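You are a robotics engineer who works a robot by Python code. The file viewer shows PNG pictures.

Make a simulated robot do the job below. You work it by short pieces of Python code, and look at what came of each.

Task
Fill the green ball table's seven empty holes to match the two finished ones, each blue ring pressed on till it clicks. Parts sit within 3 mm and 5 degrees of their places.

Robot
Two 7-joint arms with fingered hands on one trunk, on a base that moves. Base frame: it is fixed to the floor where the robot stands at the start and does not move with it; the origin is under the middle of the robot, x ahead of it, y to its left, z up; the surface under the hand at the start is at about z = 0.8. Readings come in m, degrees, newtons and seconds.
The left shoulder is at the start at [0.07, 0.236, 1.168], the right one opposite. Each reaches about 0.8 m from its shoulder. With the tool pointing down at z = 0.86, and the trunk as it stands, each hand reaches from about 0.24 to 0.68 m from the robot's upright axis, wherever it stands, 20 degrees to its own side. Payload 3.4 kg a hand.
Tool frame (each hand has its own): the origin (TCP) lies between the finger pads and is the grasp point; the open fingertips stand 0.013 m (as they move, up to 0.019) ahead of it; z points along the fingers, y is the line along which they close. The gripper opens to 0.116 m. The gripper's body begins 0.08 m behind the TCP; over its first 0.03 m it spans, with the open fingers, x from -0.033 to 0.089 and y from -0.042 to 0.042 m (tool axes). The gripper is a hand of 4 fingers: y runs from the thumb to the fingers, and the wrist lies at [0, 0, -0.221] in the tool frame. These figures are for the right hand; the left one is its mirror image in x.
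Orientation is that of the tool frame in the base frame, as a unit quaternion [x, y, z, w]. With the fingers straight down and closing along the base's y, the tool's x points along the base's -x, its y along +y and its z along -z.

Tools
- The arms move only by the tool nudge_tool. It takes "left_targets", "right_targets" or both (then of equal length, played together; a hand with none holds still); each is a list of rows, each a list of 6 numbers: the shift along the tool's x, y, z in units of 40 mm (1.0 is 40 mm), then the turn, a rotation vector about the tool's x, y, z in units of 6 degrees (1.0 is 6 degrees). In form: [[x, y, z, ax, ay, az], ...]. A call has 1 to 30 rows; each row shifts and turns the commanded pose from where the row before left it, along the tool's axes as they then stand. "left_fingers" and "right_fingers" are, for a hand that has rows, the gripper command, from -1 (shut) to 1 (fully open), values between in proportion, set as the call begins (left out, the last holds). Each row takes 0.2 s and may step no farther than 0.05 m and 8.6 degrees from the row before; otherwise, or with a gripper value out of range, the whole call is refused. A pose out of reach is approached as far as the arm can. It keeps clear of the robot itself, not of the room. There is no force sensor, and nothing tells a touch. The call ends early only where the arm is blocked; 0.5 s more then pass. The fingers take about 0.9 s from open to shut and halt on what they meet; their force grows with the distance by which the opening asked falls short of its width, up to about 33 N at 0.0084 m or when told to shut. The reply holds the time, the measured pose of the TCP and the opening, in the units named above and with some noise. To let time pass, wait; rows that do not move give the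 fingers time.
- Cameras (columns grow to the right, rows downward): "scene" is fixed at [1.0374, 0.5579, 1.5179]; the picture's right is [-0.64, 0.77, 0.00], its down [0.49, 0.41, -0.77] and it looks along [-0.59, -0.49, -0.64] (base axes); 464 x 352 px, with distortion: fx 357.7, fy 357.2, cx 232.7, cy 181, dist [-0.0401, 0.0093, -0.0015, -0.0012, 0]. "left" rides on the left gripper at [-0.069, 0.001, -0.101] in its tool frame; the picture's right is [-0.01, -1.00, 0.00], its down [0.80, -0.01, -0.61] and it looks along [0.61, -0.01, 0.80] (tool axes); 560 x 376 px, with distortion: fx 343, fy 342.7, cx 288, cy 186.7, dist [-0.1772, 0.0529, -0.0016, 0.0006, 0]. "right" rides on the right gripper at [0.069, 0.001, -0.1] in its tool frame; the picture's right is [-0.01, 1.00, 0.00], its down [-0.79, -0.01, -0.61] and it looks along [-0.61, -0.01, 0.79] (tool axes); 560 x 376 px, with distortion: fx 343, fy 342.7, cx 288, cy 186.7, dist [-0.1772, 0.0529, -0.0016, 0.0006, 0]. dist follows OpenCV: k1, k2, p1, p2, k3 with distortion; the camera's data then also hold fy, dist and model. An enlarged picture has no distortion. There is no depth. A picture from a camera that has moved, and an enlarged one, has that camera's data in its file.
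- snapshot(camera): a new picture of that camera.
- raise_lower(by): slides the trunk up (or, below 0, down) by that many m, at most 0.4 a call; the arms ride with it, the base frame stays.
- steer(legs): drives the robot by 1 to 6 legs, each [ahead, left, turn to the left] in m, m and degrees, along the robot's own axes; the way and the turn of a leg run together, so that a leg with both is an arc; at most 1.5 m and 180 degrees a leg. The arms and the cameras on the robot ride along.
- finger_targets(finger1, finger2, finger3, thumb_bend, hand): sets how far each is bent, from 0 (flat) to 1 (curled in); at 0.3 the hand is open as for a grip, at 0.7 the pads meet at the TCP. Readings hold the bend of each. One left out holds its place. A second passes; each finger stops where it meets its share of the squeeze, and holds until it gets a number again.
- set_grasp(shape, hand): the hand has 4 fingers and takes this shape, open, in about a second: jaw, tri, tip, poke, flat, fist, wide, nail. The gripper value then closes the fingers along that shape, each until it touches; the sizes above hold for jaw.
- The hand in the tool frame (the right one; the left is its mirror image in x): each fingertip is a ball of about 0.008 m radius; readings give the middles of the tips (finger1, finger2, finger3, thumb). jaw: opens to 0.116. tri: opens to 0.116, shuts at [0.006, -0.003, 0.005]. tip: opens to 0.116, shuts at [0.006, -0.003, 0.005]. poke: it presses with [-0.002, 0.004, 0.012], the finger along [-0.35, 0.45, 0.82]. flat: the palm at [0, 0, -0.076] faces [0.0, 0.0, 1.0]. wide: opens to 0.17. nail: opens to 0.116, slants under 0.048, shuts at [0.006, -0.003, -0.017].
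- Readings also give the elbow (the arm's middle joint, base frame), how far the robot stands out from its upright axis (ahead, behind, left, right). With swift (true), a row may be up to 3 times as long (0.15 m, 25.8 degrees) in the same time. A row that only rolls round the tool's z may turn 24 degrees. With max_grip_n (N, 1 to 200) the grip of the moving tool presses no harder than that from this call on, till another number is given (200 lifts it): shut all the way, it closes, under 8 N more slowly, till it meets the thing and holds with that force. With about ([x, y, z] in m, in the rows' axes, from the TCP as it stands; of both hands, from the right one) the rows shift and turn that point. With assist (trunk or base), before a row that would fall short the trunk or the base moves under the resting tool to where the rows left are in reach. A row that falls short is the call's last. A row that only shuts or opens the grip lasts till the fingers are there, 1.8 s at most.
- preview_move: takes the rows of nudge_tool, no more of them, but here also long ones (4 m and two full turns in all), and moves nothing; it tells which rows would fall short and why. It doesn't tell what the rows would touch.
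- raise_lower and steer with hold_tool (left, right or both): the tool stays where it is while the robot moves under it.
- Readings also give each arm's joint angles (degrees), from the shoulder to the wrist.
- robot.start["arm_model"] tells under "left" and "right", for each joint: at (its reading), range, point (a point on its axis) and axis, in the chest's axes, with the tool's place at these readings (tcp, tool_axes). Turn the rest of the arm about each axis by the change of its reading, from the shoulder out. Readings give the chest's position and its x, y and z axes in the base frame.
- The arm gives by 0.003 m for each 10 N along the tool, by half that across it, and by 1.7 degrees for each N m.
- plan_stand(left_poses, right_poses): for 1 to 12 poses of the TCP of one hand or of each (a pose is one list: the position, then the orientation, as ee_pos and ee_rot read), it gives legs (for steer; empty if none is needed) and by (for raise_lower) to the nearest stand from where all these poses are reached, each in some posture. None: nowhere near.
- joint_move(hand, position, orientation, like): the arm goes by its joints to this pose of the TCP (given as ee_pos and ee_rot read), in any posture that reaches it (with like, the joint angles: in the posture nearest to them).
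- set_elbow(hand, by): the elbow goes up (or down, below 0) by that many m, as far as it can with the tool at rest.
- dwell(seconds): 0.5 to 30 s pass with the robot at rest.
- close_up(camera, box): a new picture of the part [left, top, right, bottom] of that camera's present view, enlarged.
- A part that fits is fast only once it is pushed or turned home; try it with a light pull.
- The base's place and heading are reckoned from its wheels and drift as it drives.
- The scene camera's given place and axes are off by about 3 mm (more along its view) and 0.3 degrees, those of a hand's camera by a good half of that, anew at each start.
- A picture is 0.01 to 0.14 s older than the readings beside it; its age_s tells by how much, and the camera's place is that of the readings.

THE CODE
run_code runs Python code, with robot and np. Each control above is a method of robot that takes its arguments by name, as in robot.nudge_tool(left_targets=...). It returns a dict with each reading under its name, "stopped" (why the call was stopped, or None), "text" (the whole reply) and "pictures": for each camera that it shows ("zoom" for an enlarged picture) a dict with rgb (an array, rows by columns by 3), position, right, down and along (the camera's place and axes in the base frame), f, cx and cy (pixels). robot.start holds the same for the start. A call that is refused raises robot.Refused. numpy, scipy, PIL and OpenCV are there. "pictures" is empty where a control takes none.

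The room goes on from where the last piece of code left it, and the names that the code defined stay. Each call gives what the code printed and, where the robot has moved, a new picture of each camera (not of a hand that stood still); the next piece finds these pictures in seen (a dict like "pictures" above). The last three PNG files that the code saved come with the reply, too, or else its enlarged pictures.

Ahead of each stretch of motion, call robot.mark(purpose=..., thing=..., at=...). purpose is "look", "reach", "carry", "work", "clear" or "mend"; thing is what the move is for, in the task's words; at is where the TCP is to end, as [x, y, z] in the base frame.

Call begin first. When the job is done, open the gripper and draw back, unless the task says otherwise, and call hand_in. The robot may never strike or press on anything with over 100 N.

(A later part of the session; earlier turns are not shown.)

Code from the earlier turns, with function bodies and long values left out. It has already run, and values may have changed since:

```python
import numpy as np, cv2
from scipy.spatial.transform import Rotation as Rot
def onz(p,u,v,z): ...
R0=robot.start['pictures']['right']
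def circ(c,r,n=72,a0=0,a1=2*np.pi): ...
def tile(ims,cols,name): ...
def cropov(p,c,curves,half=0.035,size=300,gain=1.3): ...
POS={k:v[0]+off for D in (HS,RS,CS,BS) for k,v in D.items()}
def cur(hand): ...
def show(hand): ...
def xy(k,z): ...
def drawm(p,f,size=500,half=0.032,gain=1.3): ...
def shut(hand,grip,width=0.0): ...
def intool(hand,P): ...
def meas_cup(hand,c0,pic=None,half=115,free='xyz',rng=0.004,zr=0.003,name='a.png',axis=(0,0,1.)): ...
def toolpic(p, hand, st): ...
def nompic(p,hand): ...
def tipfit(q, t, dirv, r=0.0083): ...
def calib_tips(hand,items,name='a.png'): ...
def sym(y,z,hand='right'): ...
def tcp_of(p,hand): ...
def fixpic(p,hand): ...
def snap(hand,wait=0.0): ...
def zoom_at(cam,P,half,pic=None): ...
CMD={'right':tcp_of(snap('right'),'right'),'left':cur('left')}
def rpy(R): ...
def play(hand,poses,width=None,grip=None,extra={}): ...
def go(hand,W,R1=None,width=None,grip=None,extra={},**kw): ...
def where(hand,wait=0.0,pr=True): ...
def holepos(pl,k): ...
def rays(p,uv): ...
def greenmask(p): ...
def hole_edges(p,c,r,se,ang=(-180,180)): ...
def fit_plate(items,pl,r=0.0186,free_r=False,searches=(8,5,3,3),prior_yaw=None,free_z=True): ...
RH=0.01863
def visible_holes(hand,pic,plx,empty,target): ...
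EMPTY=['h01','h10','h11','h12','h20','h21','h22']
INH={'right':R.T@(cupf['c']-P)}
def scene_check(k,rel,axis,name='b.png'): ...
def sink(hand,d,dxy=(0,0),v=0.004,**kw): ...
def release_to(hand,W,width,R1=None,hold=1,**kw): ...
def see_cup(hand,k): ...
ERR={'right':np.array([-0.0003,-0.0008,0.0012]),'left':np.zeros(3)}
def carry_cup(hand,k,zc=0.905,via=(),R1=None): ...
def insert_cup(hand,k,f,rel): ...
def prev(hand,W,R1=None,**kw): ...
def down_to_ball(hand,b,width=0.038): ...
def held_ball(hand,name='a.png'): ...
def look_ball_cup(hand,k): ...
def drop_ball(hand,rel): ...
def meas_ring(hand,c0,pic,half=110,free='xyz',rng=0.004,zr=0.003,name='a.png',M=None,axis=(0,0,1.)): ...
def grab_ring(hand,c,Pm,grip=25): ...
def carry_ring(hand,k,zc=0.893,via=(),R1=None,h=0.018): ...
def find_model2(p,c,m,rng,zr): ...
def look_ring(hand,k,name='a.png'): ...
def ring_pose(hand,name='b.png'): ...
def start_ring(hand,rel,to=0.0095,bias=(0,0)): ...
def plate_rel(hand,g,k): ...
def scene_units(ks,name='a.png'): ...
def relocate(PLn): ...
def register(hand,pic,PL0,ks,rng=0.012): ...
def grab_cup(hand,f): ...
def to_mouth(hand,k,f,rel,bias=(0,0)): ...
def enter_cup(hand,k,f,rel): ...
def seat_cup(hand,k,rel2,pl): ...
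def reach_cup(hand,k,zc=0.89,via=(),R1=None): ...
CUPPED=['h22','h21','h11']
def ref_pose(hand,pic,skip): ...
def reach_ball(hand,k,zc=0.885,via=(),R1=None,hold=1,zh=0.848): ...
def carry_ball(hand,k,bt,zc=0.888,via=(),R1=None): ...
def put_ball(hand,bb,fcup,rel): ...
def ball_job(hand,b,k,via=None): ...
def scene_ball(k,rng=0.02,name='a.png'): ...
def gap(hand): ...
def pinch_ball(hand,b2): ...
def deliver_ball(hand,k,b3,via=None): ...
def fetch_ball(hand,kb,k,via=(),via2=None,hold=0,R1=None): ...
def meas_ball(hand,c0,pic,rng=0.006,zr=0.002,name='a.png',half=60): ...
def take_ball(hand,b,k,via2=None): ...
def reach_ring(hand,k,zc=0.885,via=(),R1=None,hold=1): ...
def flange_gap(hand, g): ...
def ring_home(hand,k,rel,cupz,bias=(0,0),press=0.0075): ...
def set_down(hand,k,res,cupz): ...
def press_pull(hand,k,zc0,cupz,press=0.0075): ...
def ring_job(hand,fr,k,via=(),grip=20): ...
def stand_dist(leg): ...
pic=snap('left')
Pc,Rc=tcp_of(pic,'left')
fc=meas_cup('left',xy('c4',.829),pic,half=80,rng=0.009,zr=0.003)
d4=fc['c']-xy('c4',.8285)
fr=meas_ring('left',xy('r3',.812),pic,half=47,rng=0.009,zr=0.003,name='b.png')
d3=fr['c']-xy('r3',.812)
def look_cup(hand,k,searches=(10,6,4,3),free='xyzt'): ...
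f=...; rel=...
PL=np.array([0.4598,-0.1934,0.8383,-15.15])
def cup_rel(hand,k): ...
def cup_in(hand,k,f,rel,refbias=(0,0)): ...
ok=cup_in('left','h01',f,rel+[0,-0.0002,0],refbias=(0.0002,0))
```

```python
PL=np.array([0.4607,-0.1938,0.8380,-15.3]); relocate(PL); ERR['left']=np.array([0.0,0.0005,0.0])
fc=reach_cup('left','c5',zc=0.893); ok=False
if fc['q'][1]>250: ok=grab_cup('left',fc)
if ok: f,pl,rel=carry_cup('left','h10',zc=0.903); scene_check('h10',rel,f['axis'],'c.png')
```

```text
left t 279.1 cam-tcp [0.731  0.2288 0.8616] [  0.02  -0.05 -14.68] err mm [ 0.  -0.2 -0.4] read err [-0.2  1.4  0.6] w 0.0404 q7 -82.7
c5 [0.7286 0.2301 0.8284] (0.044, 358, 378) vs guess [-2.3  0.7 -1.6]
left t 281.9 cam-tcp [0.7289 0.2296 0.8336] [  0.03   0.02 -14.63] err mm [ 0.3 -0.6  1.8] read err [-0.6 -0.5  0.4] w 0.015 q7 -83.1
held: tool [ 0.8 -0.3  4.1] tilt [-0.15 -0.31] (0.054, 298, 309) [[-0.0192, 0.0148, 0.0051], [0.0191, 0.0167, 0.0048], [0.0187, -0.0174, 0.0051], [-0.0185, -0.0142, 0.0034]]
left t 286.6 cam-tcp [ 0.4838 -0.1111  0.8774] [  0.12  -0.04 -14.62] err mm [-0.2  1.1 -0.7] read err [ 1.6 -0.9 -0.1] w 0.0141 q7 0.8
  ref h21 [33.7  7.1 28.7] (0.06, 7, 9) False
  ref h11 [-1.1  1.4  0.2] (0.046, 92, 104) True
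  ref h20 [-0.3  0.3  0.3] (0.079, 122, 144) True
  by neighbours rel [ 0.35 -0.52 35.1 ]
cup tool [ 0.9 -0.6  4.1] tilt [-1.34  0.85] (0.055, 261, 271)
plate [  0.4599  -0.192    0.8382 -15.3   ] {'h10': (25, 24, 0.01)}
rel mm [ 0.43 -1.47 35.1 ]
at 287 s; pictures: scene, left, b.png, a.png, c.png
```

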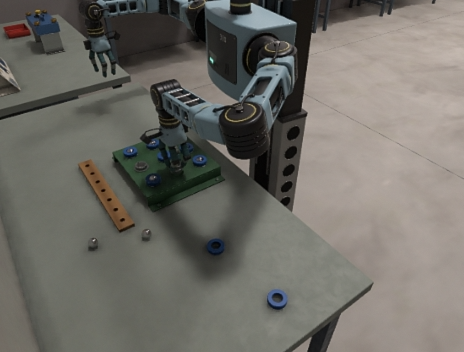

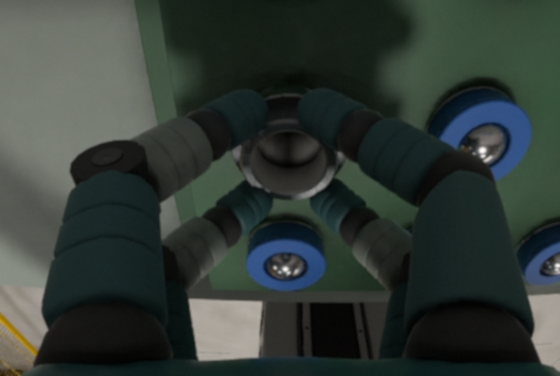

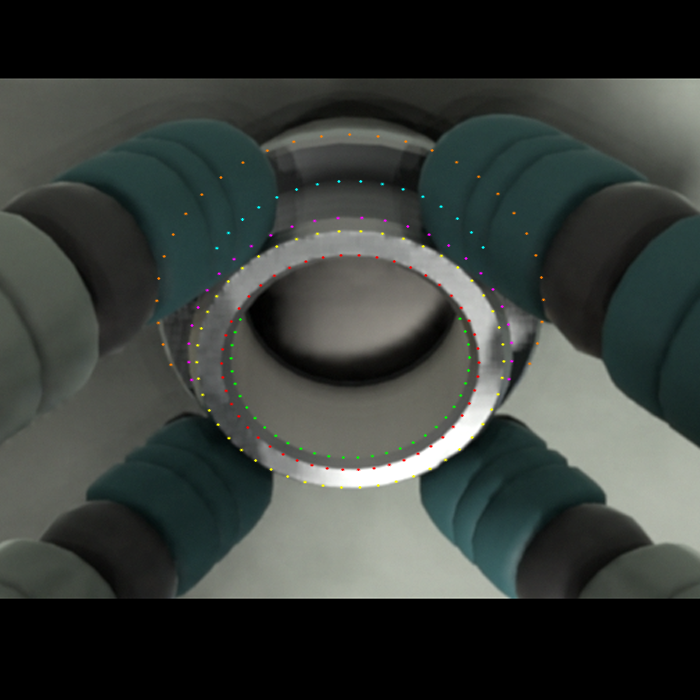

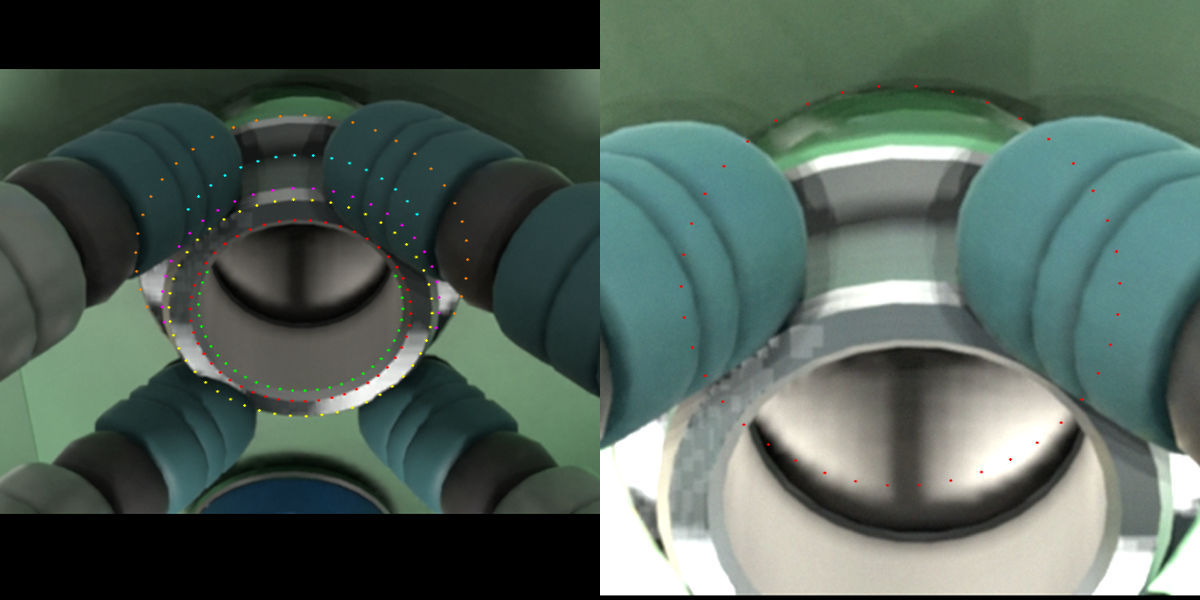

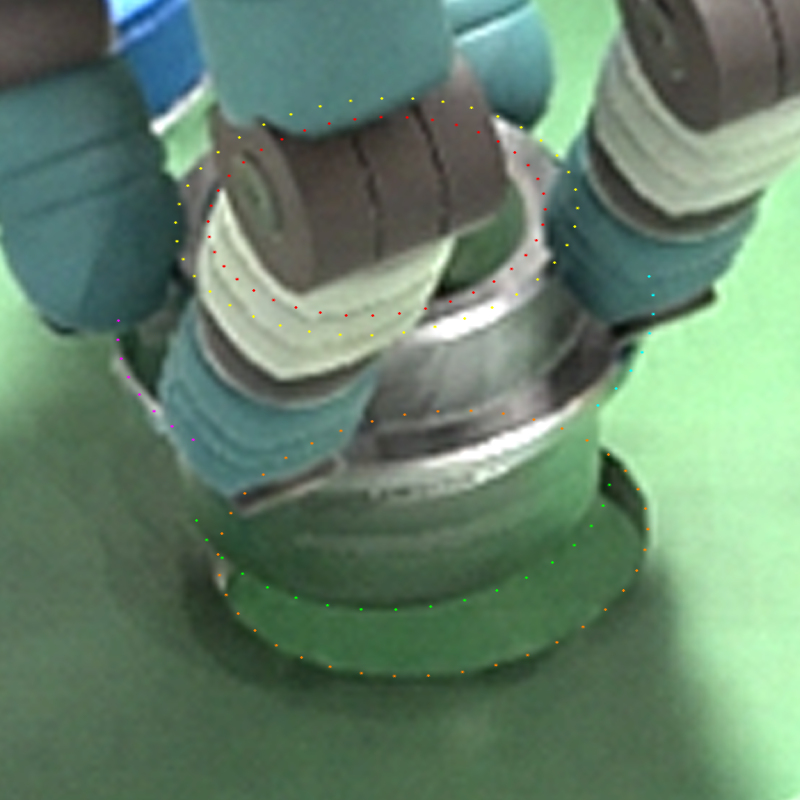

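```python
RL=CMD['left'][1].copy()
P,R=CMD['left']; dR=Rot.from_rotvec(np.cross(f['axis'],[0,0,1.])*0.9)
A=P+np.r_[-0.0006,0.0013,-(rel[2]-0.0315)]
poses=[(P+(A-P)*t,Rot.from_rotvec(dR.as_rotvec()*t).as_matrix()@R) for t in (0.3,0.75,1)]
play('left',poses)
f,pl,rel=look_cup('left','h10'); scene_check('h10',rel,f['axis'],'c.png')
```

```text
left t 287.3 cam-tcp [ 0.484  -0.1099  0.8746] [  0.37   1.16 -14.7 ] err mm [0.6 1.1 0.1] read err [-0.9 -0.3  0.5] w 0.0146 q7 0.1
  ref h21 [-28.7  -1.  -20.9] (0.18, 7, 11) False
  ref h11 [-0.2  1.3  0.5] (0.056, 105, 107) True
  ref h20 [ 1.2 -0.   1. ] (0.104, 110, 144) False
  by neighbours rel [-0.1   0.29 31.94]
cup tool [ 0.9 -0.6  4.2] tilt [0.06 0.04] (0.052, 255, 270)
plate [  0.461   -0.1924   0.8385 -15.3   ] {'h10': (28, 27, 0.01)}
rel mm [-0.51  0.18 31.94]
at 287 s; pictures: scene, a.png, c.png
```

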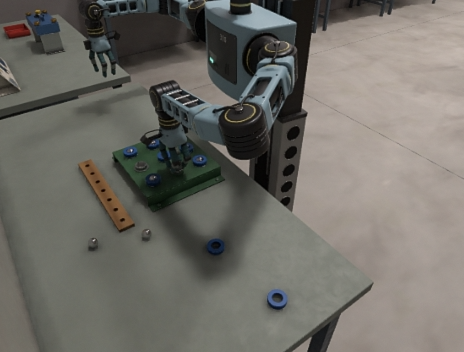

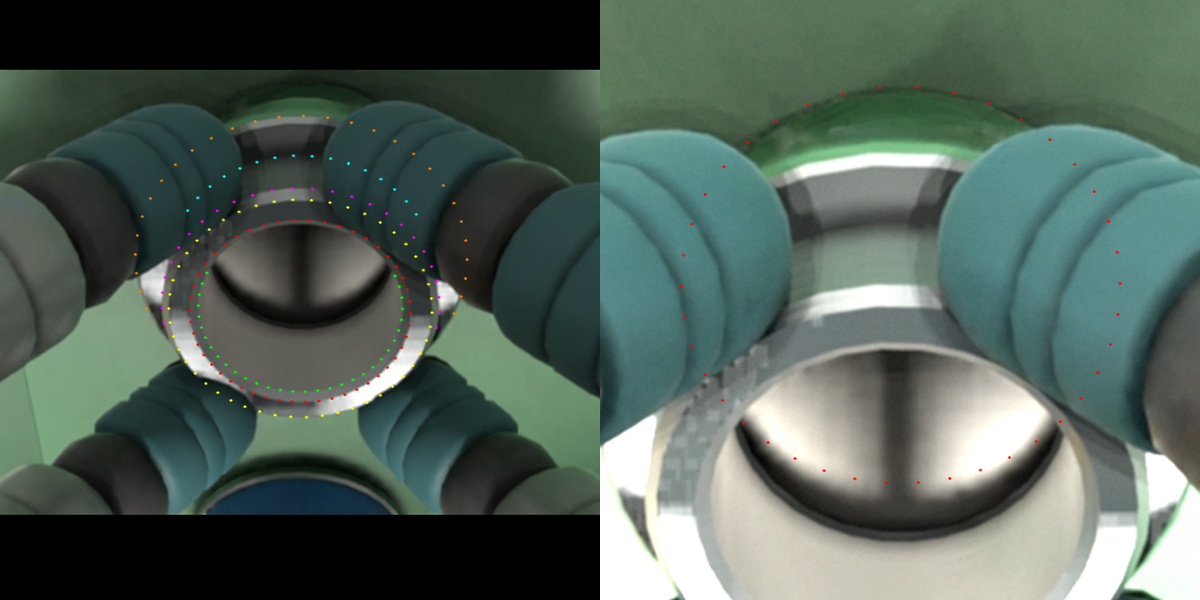

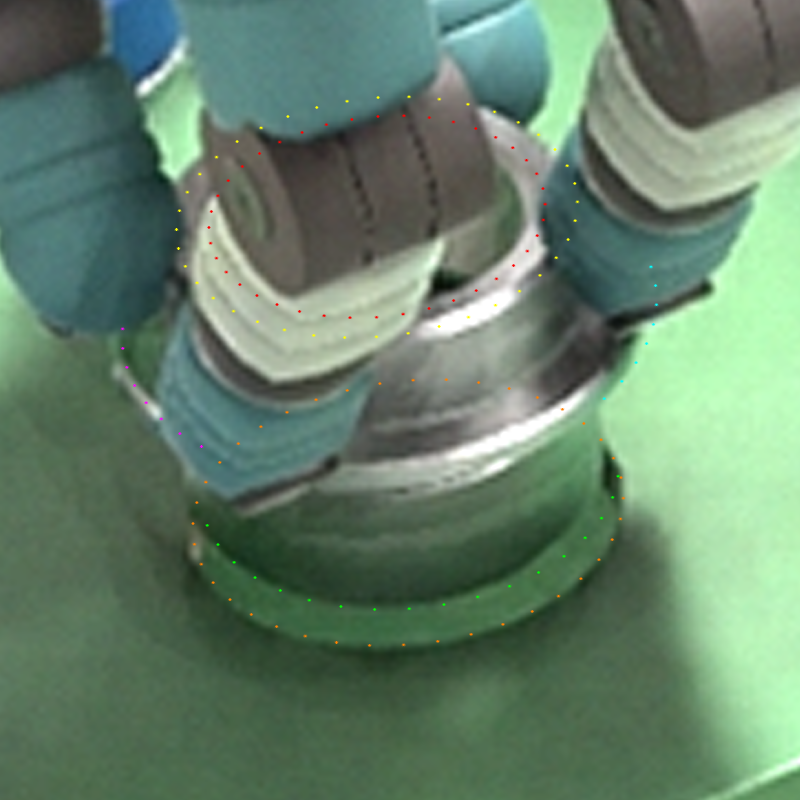

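```python
ok=cup_in('left','h10',f,np.array([-0.00015,-0.0002,rel[2]]),refbias=(0.0,-0.0005)); print(ok)
```

```text
left t 288.6 cam-tcp [ 0.4831 -0.1115  0.867 ] [  0.27   1.2  -14.54] err mm [-0.4 -0.8  0.2] read err [-0.1  0.3 -0.3] w 0.0146 q7 0.0
  ref h21 [43.5  8.7 29.6] (0.145, 9, 13) False
  ref h11 [-0.6 -0.6  0.4] (0.056, 96, 107) True
  ref h20 [ 0.1 -1.9  0.1] (0.095, 104, 139) False
rel [-0.5   0.5  24.45] tilt [-0.02  0.29] (0.05, 257, 270)
left t 289.6 cam-tcp [ 0.4836 -0.1112  0.8549] [  0.44   1.21 -14.61] err mm [-0.3 -0.4  0.2] read err [0.1 0.7 0.8] w 0.0146 q7 -0.3
  ref h21 [-1.6  4.5 -2.5] (0.0, 3, 3) False
  ref h11 [-0.7 -0.3 -0.5] (0.053, 66, 84) False
  ref h20 [ 0.3 -1.5 -0.4] (0.125, 96, 135) False
rel [-0.52  0.27 12.87] tilt [-0.05 -0.06] (0.057, 256, 269)
True
at 290 s; pictures: scene, left, b.png
```

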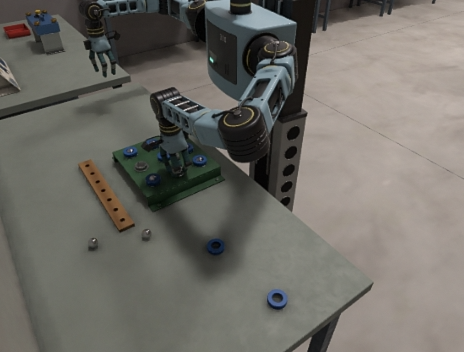

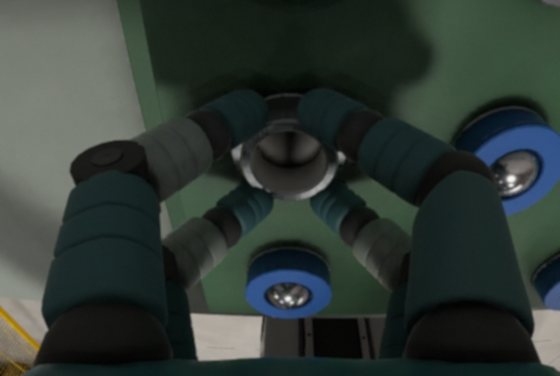

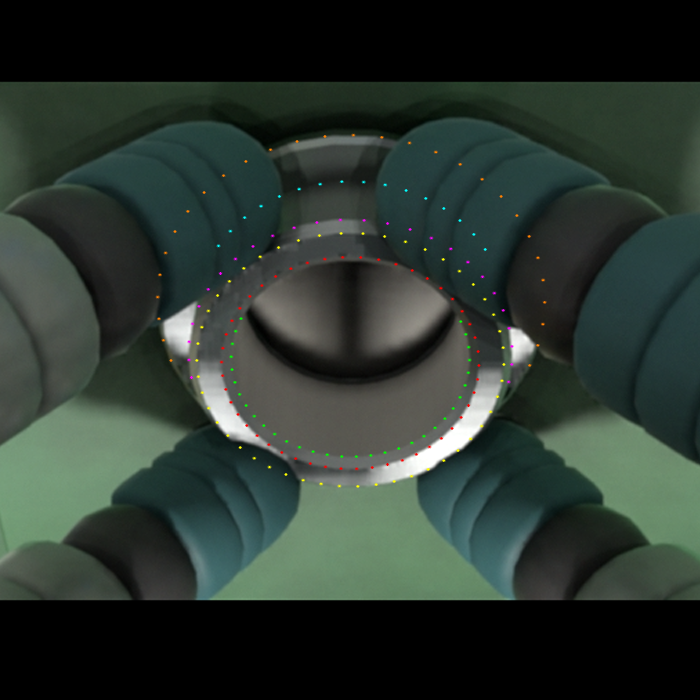

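```python
PL=np.array([0.4603,-0.1938,0.8380,-15.3]); relocate(PL); ERR['left']=np.array([0.0,0.0,0.0])
b=reach_ball('left','b2',zc=0.888,hold=1,R1=RL)
ok=False
if b['s']>0.55 and np.linalg.norm((b['cz']-POS['b2'])[:2])<0.005: ok=take_ball('left',b,'h10')
print(ok)
```

```text
left t 293.4 cam-tcp [ 0.6766 -0.0069  0.8475] [  0.11   0.1  -14.64] err mm [ 0.7  1.2 -0.5] read err [1.6 2.3 0.7] w 0.0413 q7 -43.2
b2 [ 0.6927 -0.014   0.8129] [ 0.6926 -0.014   0.8126] 0.66 vs guess [-1.7 -1.1 -0.2]
left t 294.8 cam-tcp [ 0.6745 -0.0105  0.8171] [  0.22   0.06 -14.62] err mm [ 0.8 -0.2  0.3] read err [0.3 1.2 0.9] w 0.0413 q7 -42.6
ball tool [-19.4   0.4   5.3] 0.81 world [ 0.6933 -0.015   0.8118] [[-0.0186, 0.0272, 0.0053], [0.019, 0.028, 0.0047], [0.0196, -0.0279, 0.0049], [-0.0183, -0.0285, 0.0043]]
gap 0.040400000000000005
gap 0.0377
left t 297.4 cam-tcp [ 0.675  -0.0084  0.8153] [  0.21   0.01 -14.52] err mm [ 1.   1.8 -0.2] read err [1.1 2.9 1.7] w 0.015 q7 -42.8
ball tool [-18.3  -1.1   3.7] 0.62 [[-0.0189, 0.0179, 0.0042], [0.019, 0.0077, 0.0033], [0.0189, -0.0032, 0.0047], [-0.0194, -0.0198, 0.0036]]
left t 300.8 cam-tcp [ 0.4656 -0.1057  0.8764] [  0.28   0.06 -14.55] err mm [ 0.3  0.4 -0.1] read err [0.8 1.1 1.9] w 0.015 q7 4.1
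ball tool [-18.6  -1.2   3. ] 0.59 [[-0.0195, 0.0172, 0.0039], [0.019, 0.0077, 0.0033], [0.0189, -0.0032, 0.0047], [-0.0194, -0.0198, 0.0036]]
cup [ 0.4829 -0.1108  0.8498] (0.055, 282, 314) vs plate [ 0.1  1.  -1. ] ball-cup mm [ 0.4 -0.7 23.5]
left t 303.4 cam-tcp [ 0.4652 -0.1057  0.8628] [  0.18   0.09 -14.69] err mm [ 0.3 -0.3  0.3] read err [-0.5 -0.2  1.9] w 0.04 q7 3.9
ball in cup [-1.3 -1.  -6. ] 0.75
True
at 303 s; pictures: scene, left, b.png, a.png, c.png
```

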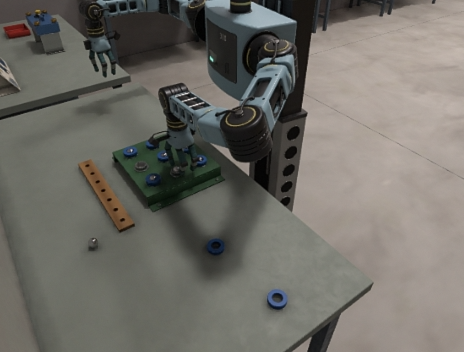

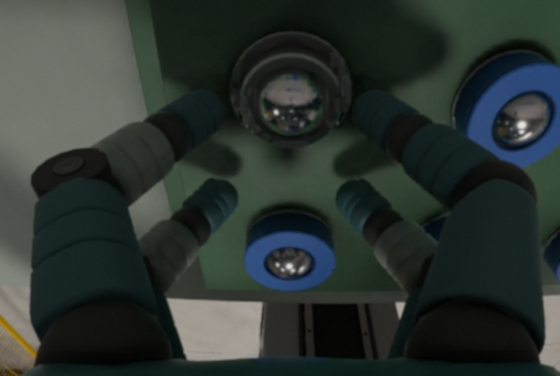

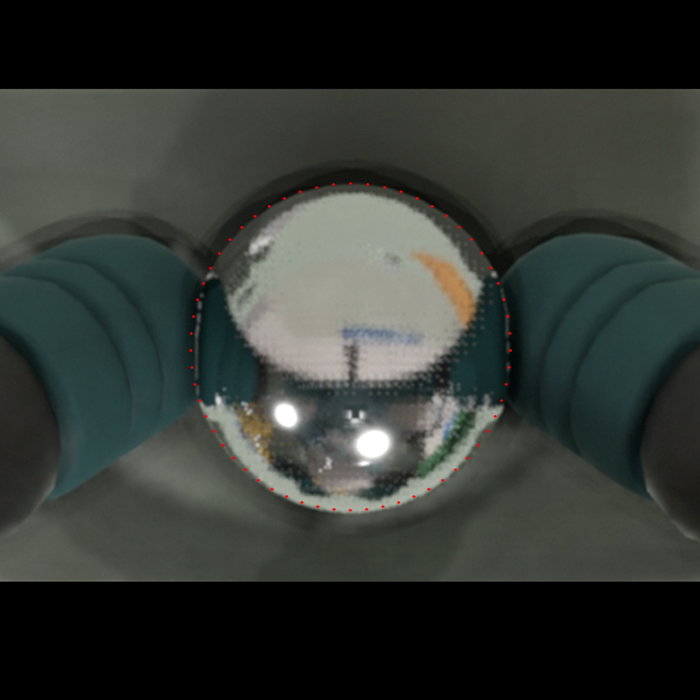

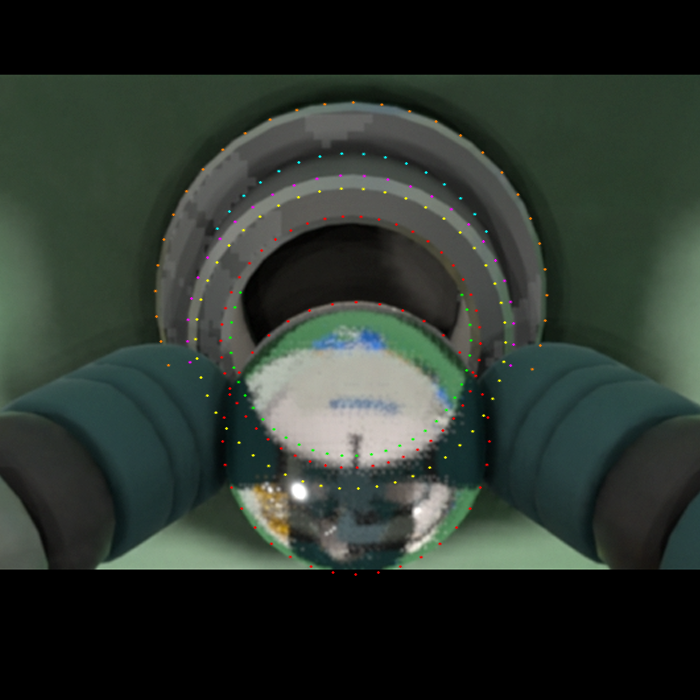

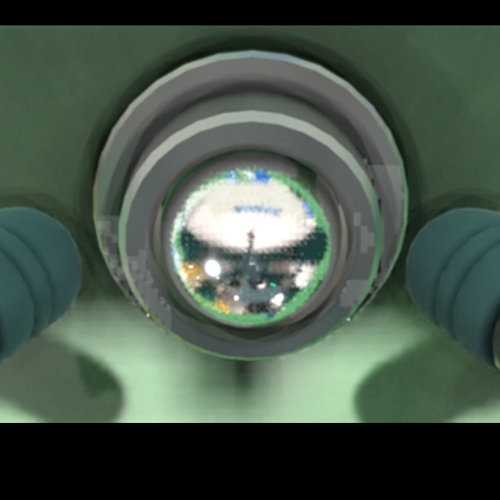

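```python
print('far edge',onz(R0,280,291,0.8))
ERR['left']=np.array([0.0004,0.0004,0.0])
b=reach_ball('left','b1',zc=0.888,hold=0); show('left')
ok=False
if b['s']>0.55 and np.linalg.norm((b['cz']-POS['b1'])[:2])<0.005: ok=take_ball('left',b,'h01')
print(ok)
```

```text
far edge [ 0.9633 -0.2305  0.8   ]
left t 306.4 cam-tcp [ 0.7848 -0.0897  0.8463] [  0.18   0.08 -14.69] err mm [ 1.   0.5 -1.7] read err [-0.7  0.6 -0.3] w 0.0395 q7 -59.7
b1 [ 0.8031 -0.0954  0.8129] [ 0.8026 -0.0953  0.8116] 0.7 vs guess [ 0.  -0.7 -1.2]
left t 306.4 P [ 0.7831 -0.0896  0.8477] rpy [  0.43   0.29 -14.59] w 0.0395 q [79.5, 30.1, -90.3, 52.2, -94.0, 80.2, -59.7] chest [0.1271, -0.1009, 1.1703]
   tips [[-0.0189, 0.0277, 0.0048], [0.0196, 0.0275, 0.0052], [0.0187, -0.0278, 0.0048], [-0.0191, -0.0281, 0.0048]] bend [0.56, 0.56, 0.56, 0.56]
left t 307.7 cam-tcp [ 0.7848 -0.0913  0.8168] [  0.17   0.09 -14.58] err mm [ 1.2 -0.3 -0.9] read err [2.  1.2 1.1] w 0.0395 q7 -61.3
ball tool [-17.9   0.3   5.5] 0.85 world [ 0.8021 -0.0955  0.8113] [[-0.0189, 0.0277, 0.0048], [0.0196, 0.0275, 0.0052], [0.0187, -0.0278, 0.0048], [-0.0191, -0.0281, 0.0048]]
gap 0.0363
left t 309.7 cam-tcp [ 0.7838 -0.0891  0.8144] [  0.26   0.05 -14.64] err mm [ 1.   1.5 -2. ] read err [ 0.4  1.  -0.4] w 0.0135 q7 -61.0
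ball tool [-18.7   0.9   3.3] 0.62 [[-0.0187, 0.0196, 0.0048], [0.0184, 0.0059, 0.0045], [0.0188, -0.006, 0.004], [-0.0192, -0.0167, 0.0038]]
left t 313.4 cam-tcp [ 0.5185 -0.2101  0.8752] [  0.23   0.03 -14.62] err mm [-0.2  1.3 -0.8] read err [0.6 2.9 0.1] w 0.0123 q7 -2.6
ball tool [-18.8   1.    3. ] 0.59 [[-0.0187, 0.0196, 0.0048], [0.0184, 0.0059, 0.0045], [0.0188, -0.006, 0.004], [-0.0189, -0.0174, 0.0053]]
cup [ 0.5375 -0.2153  0.8505] (0.054, 294, 325) vs plate [ 0.1 -0.4 -0.3] ball-cup mm [-0.5  1.4 21.7]
left t 315.6 cam-tcp [ 0.5199 -0.2136  0.8636] [  0.21   0.01 -14.62] err mm [ 0.7 -0.7 -0.2] read err [ 0.5 -0.6  1.8] w 0.0404 q7 -3.0
ball in cup [-1.5 -1.  -6. ] 0.75
True
at 316 s; pictures: scene, left, b.png, a.png, c.png
```

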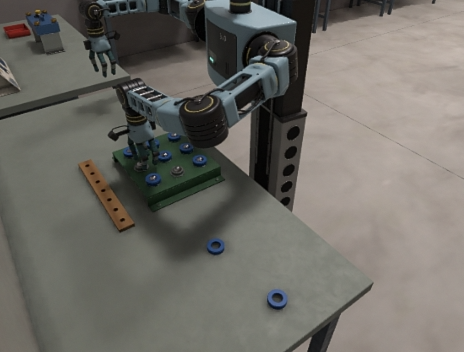

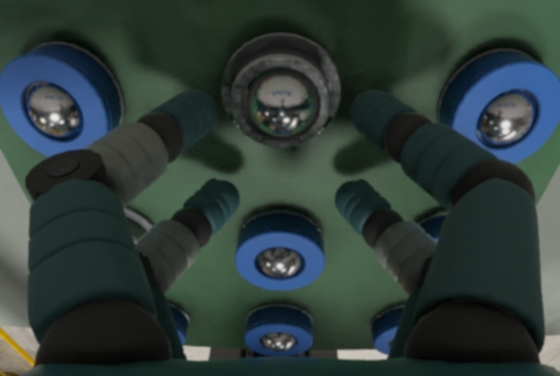

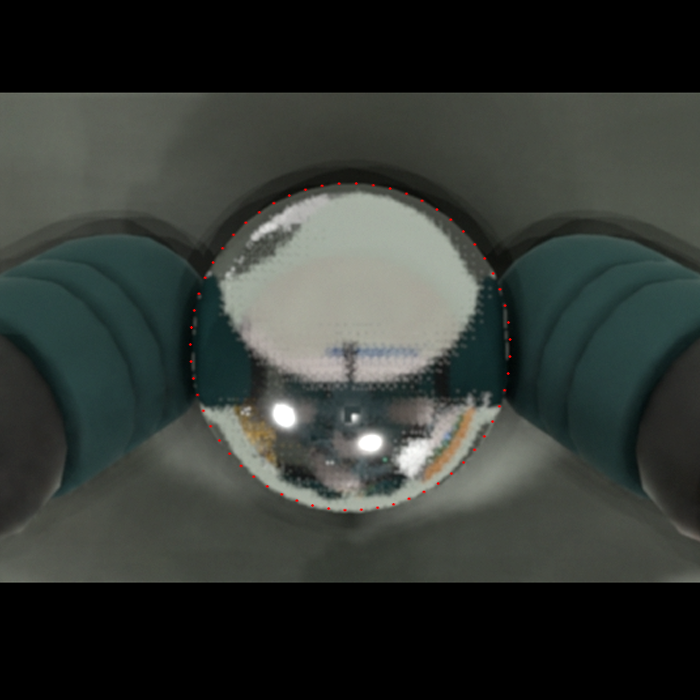

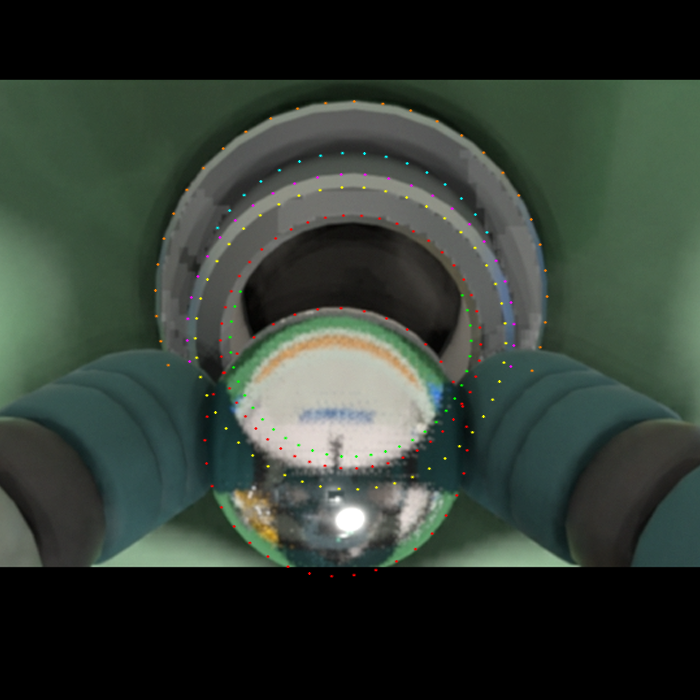

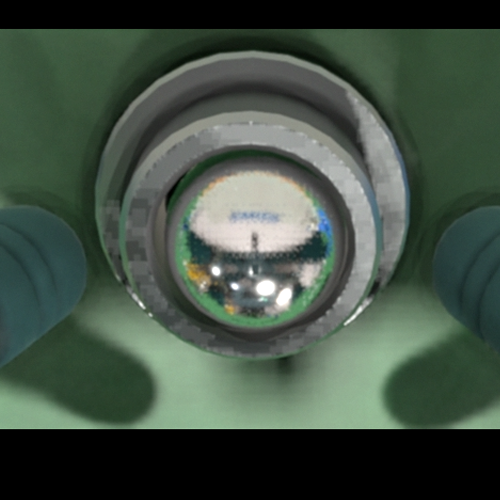

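```python
ERR['left']=np.array([0.0002,0.0005,-0.0003])
fr=reach_ring('left','r3',zc=0.888,hold=0)
fr['c']=fr['c']-[0,0,0.0004]
out=ring_job('left',fr,'h01')
if out: g,fcup,rel=out
```

```text
left t 319.6 cam-tcp [0.608  0.1524 0.8426] [  0.12   0.05 -14.49] err mm [ 0.6 -0.2  0.3] read err [2.5 0.8 1.1] w 0.0441 q7 -57.4
r3 [0.6043 0.1515 0.8116] (0.044, 185, 197) vs guess [-3.3 -1.7 -0.4]
left t 322.4 cam-tcp [0.6037 0.152  0.8143] [  0.09   0.05 -14.56] err mm [0.  0.2 1.2] read err [0.  1.3 1.1] w 0.0258 q7 -56.2
held: tool [-0.6  0.4  1.5] tilt [-0.56  0.95] (0.06, 148, 151) [[-0.0188, 0.0194, 0.0041], [0.0193, 0.0198, 0.0035], [0.0181, -0.0196, 0.0038], [-0.0199, -0.0184, 0.0037]]
left t 327.3 cam-tcp [ 0.5362 -0.2147  0.8707] [  0.19   0.05 -14.55] err mm [-0.3  1.   0.1] read err [-0.8  1.2  0.2] w 0.0248 q7 -6.6
ring tool [-0.8 -0.   1.6] tilt [-0.22  0.04] (0.046, 101, 101) | cup vs plate [ 0.1 -0.   1.4] (0.079, 135, 144)
ring-cup mm [-0.63  0.03 17.19]
at 327 s; pictures: scene, left, b.png, a.png
```

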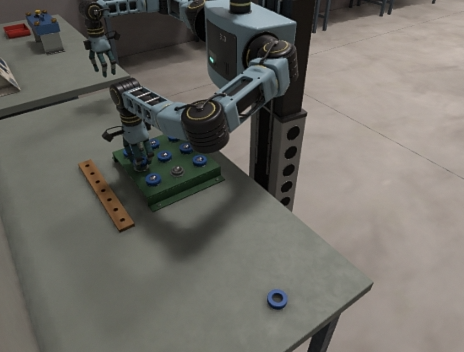

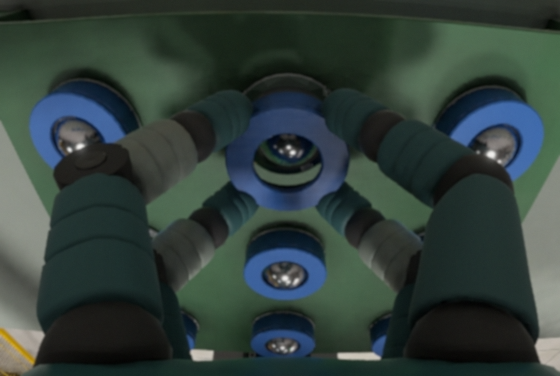

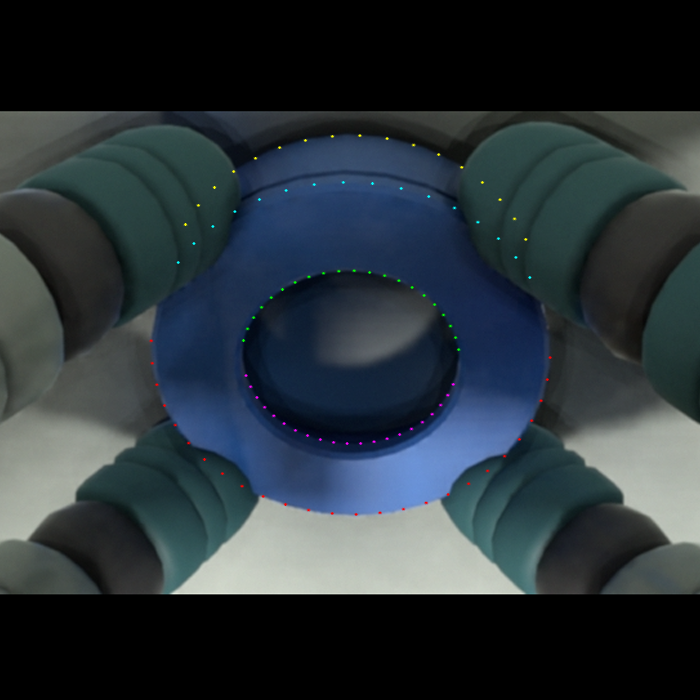

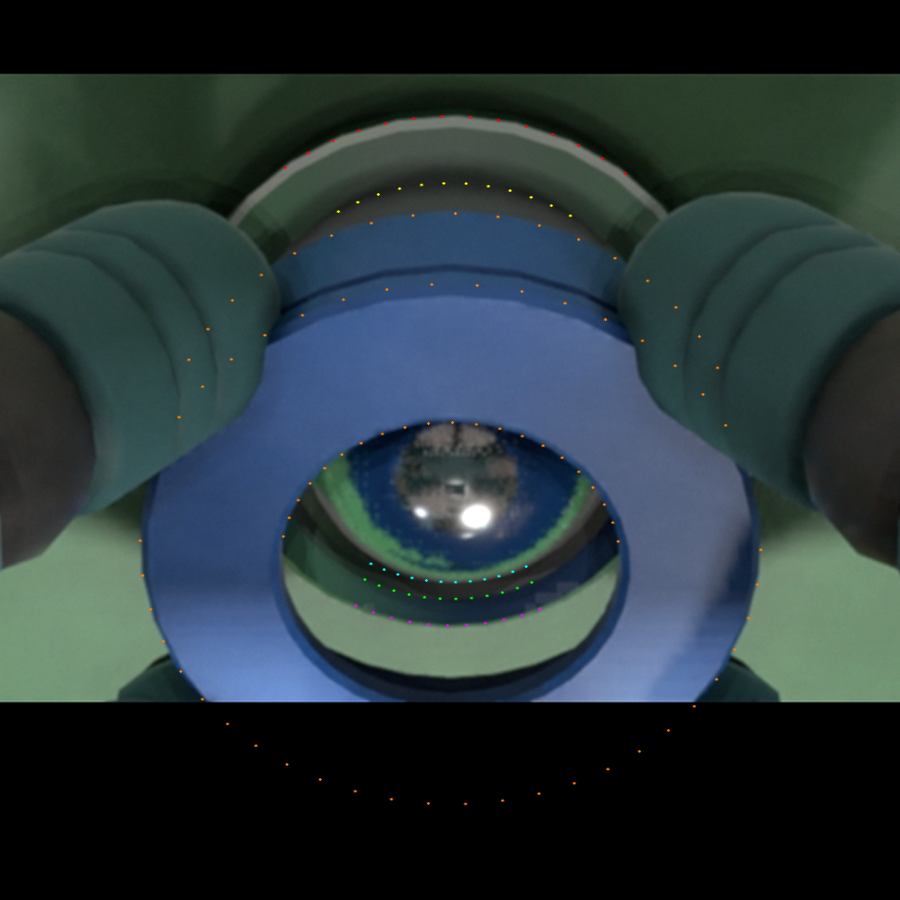

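```python
cz=fcup['c'][2]-0.0008
res=ring_home('left','h01',rel+[0.0002,0,0.0008],cz,press=0.0075); print(res)
```

```text
left t 328.7 cam-tcp [ 0.537  -0.2151  0.8603] [  0.23   0.12 -14.59] err mm [-0.   0.6 -0.7] read err [-0.3  0.6  1.1] w 0.0253 q7 -6.9
ring tool [-0.7 -0.2  1.5] tilt [-0.18 -0.5 ] (0.024, 92, 92) [[-0.0187, 0.0196, 0.0045], [0.0191, 0.0189, 0.0038], [0.0181, -0.0196, 0.0038], [-0.0187, -0.0192, 0.0044]]
started: ring over cup 7.7
left t 330.4 cam-tcp [ 0.5371 -0.2154  0.854 ] [  0.08  -0.06 -14.56] err mm [0.1 0.3 4.8] read err [-0.1  1.1  7.2] w 0.0257 q7 -7.4
ring tool [-1.   0.1 -0. ] tilt [-0.41  0.06] (0.039, 94, 94) [[-0.0187, 0.0196, 0.0045], [0.0195, 0.0176, 0.0037], [0.0188, -0.0173, 0.0041], [-0.0209, -0.0177, 0.0026]]
pressed: ring over cup 3.0 flange gap 2.4
left t 331.9 cam-tcp [ 0.5381 -0.2148  0.857 ] [  0.32   0.14 -14.54] err mm [ 1.2  0.9 -3.2] read err [ 0.8  1.2 -1.3] w 0.0255 q7 -7.2
ring tool [-0.9  0.2  0.7] tilt [-0.07  0.11] (0.037, 76, 76) [[-0.0187, 0.0196, 0.0045], [0.0192, 0.0189, 0.004], [0.0188, -0.0173, 0.0041], [-0.0185, -0.0182, 0.0032]]
pulled: ring over cup 5.1 flange gap 2.4
{'rise': np.float64(0.0021694978120869735), 'd1': np.float64(0.0024000000000000007), 'd2': np.float64(0.0024000000000000007), 'zc0': np.float64(0.85256296481316)}
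at 332 s; pictures: scene, left, a.png, c.png
```

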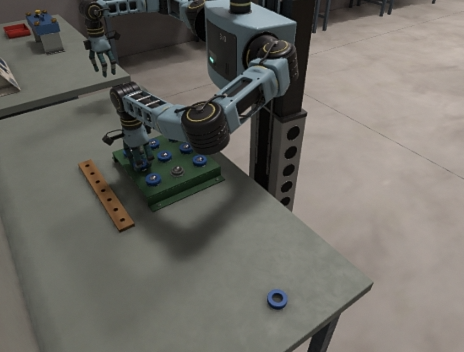

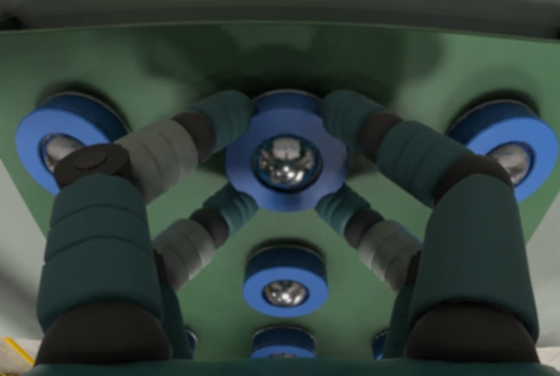

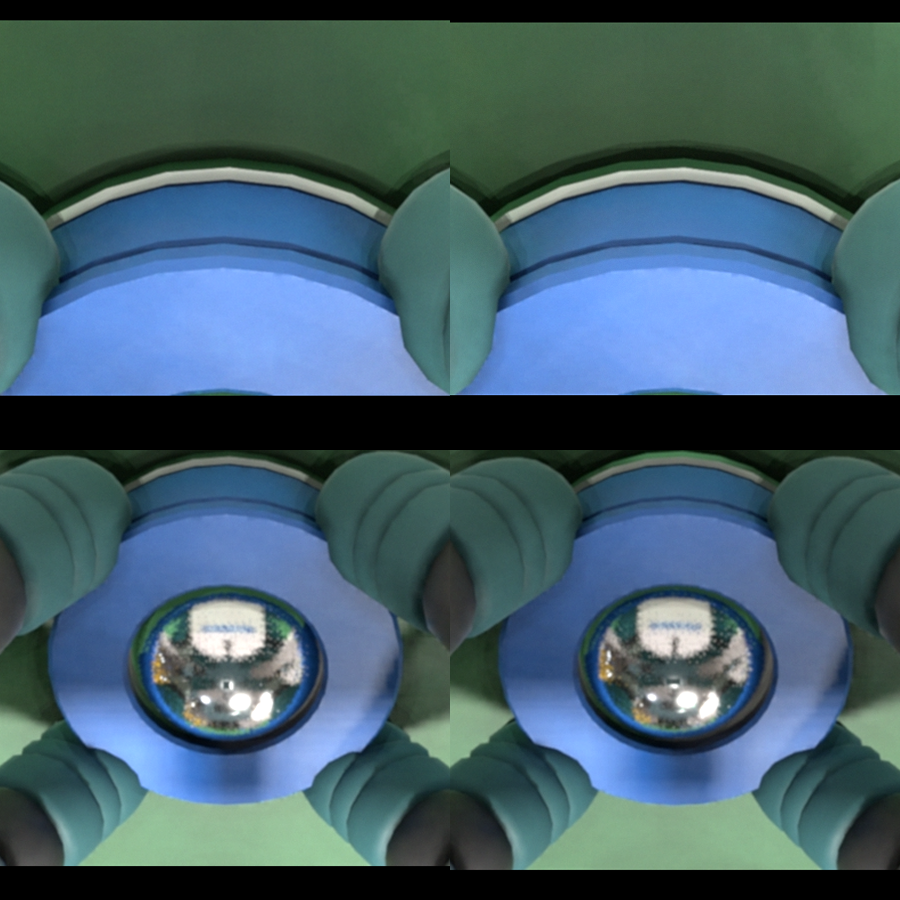

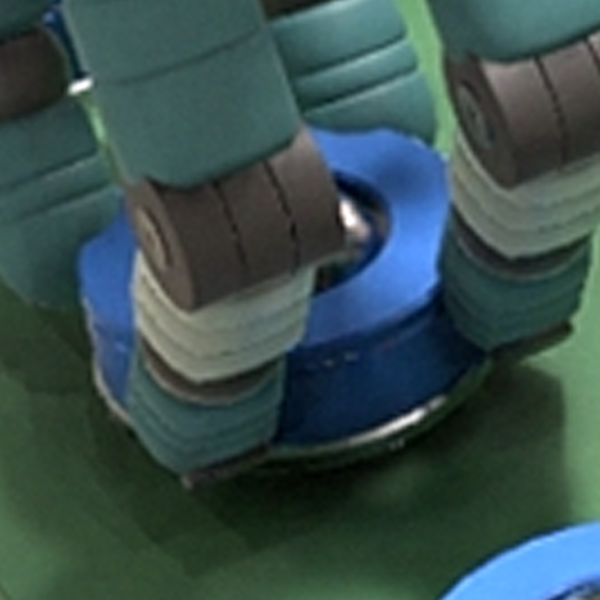

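```python
g=ring_pose('left',None); d=ref_pose('left',g['pic'],'h01'); lift=(g['c']-holepos(PL,'h01')-d.mean(0))[2]-0.0168; print('lifted by',lift*1000)
out=None
if lift>0.0015:
    res['zc0']-=0.0006
    ok=set_down('left','h01',res,cz-0.0008)
    if ok:
        fr=reach_ring('left','r5',zc=0.888)
        scene_units(['fB','h01','h11'],'c.png')
        fr['c']=fr['c']-[0,0,0.0004]
        out=ring_job('left',fr,'h10')
        if out: g,fcup,rel=out
```

```text
left t 331.9 cam-tcp [ 0.5381 -0.2148  0.857 ] [  0.32   0.14 -14.54] err mm [ 1.2  0.9 -3.2] read err [ 0.8  1.2 -1.3] w 0.0255 q7 -7.2
ring tool [-0.8  0.2  0.8] tilt [0.01 0.06] (0.042, 77, 78) [[-0.0187, 0.0196, 0.0045], [0.0192, 0.0189, 0.004], [0.0188, -0.0173, 0.0041], [-0.0185, -0.0182, 0.0032]]
  ref h10 [-2.2  2.1  0.7] (0.136, 19, 25) False
  ref fA [ 1.8  1.5 -0.9] (0.089, 90, 101) False
  ref fB [ 0.3 -1.1 -0.3] (0.079, 89, 103) True
  ref h12 [ 2.9  3.8 -0.2] (0.243, 7, 13) False
  ref h11 [ 1.  -0.7 -0.9] (0.127, 94, 148) False
lifted by 1.6830961384413472
left t 333.2 cam-tcp [ 0.5373 -0.2147  0.8561] [  0.18   0.09 -14.61] err mm [0.3 1.  1.1] read err [0.3 1.2 1. ] w 0.0248 q7 -7.2
ring tool [-0.9  0.   0.6] tilt [-0.46  0.15] (0.037, 80, 80) [[-0.0187, 0.0196, 0.0045], [0.0192, 0.0189, 0.004], [0.0187, -0.0191, 0.0036], [-0.0189, -0.0195, 0.0035]]
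set down: ring over cup 5.2
left t 339.0 cam-tcp [0.6324 0.3582 0.843 ] [  0.12   0.15 -14.58] err mm [-0.9 -0.3  0.7] read err [-0.4  0.7  2. ] w 0.0452 q7 -98.6
r5 [0.6293 0.3577 0.8107] (0.056, 186, 201) vs guess [-4.2 -1.3 -1.3]
fB apparent height mm 16.74 across 0.08 (0.148, 95, 127)
h01 apparent height mm 16.72 across 0.75 (0.127, 110, 127)
h11 apparent height mm 17.17 across -0.12 (0.169, 97, 127)
left t 341.5 cam-tcp [0.6298 0.3583 0.8151] [  0.16   0.07 -14.53] err mm [-0.4  0.2  3.3] read err [-0.8  1.4  2.2] w 0.0243 q7 -98.8
held: tool [-0.6  1.   2.1] tilt [-0.63  0.31] (0.047, 159, 162) [[-0.0196, 0.0209, 0.0043], [0.0187, 0.0202, 0.0046], [0.0193, -0.0195, 0.0036], [-0.0194, -0.018, 0.0038]]
left t 347.3 cam-tcp [ 0.4818 -0.1126  0.8704] [  0.23   0.21 -14.52] err mm [ 0.1  0.6 -0.8] read err [-1.   0.9  2.4] w 0.0245 q7 0.2
ring tool [-0.7  0.4  0.9] tilt [0.12 0.09] (0.077, 95, 97) | cup vs plate [ 0.   1.1 -1.1] (0.067, 160, 181)
ring-cup mm [-0.25 -1.62 20.18]
at 347 s; pictures: scene, left, c.png, b.png, a.png
```

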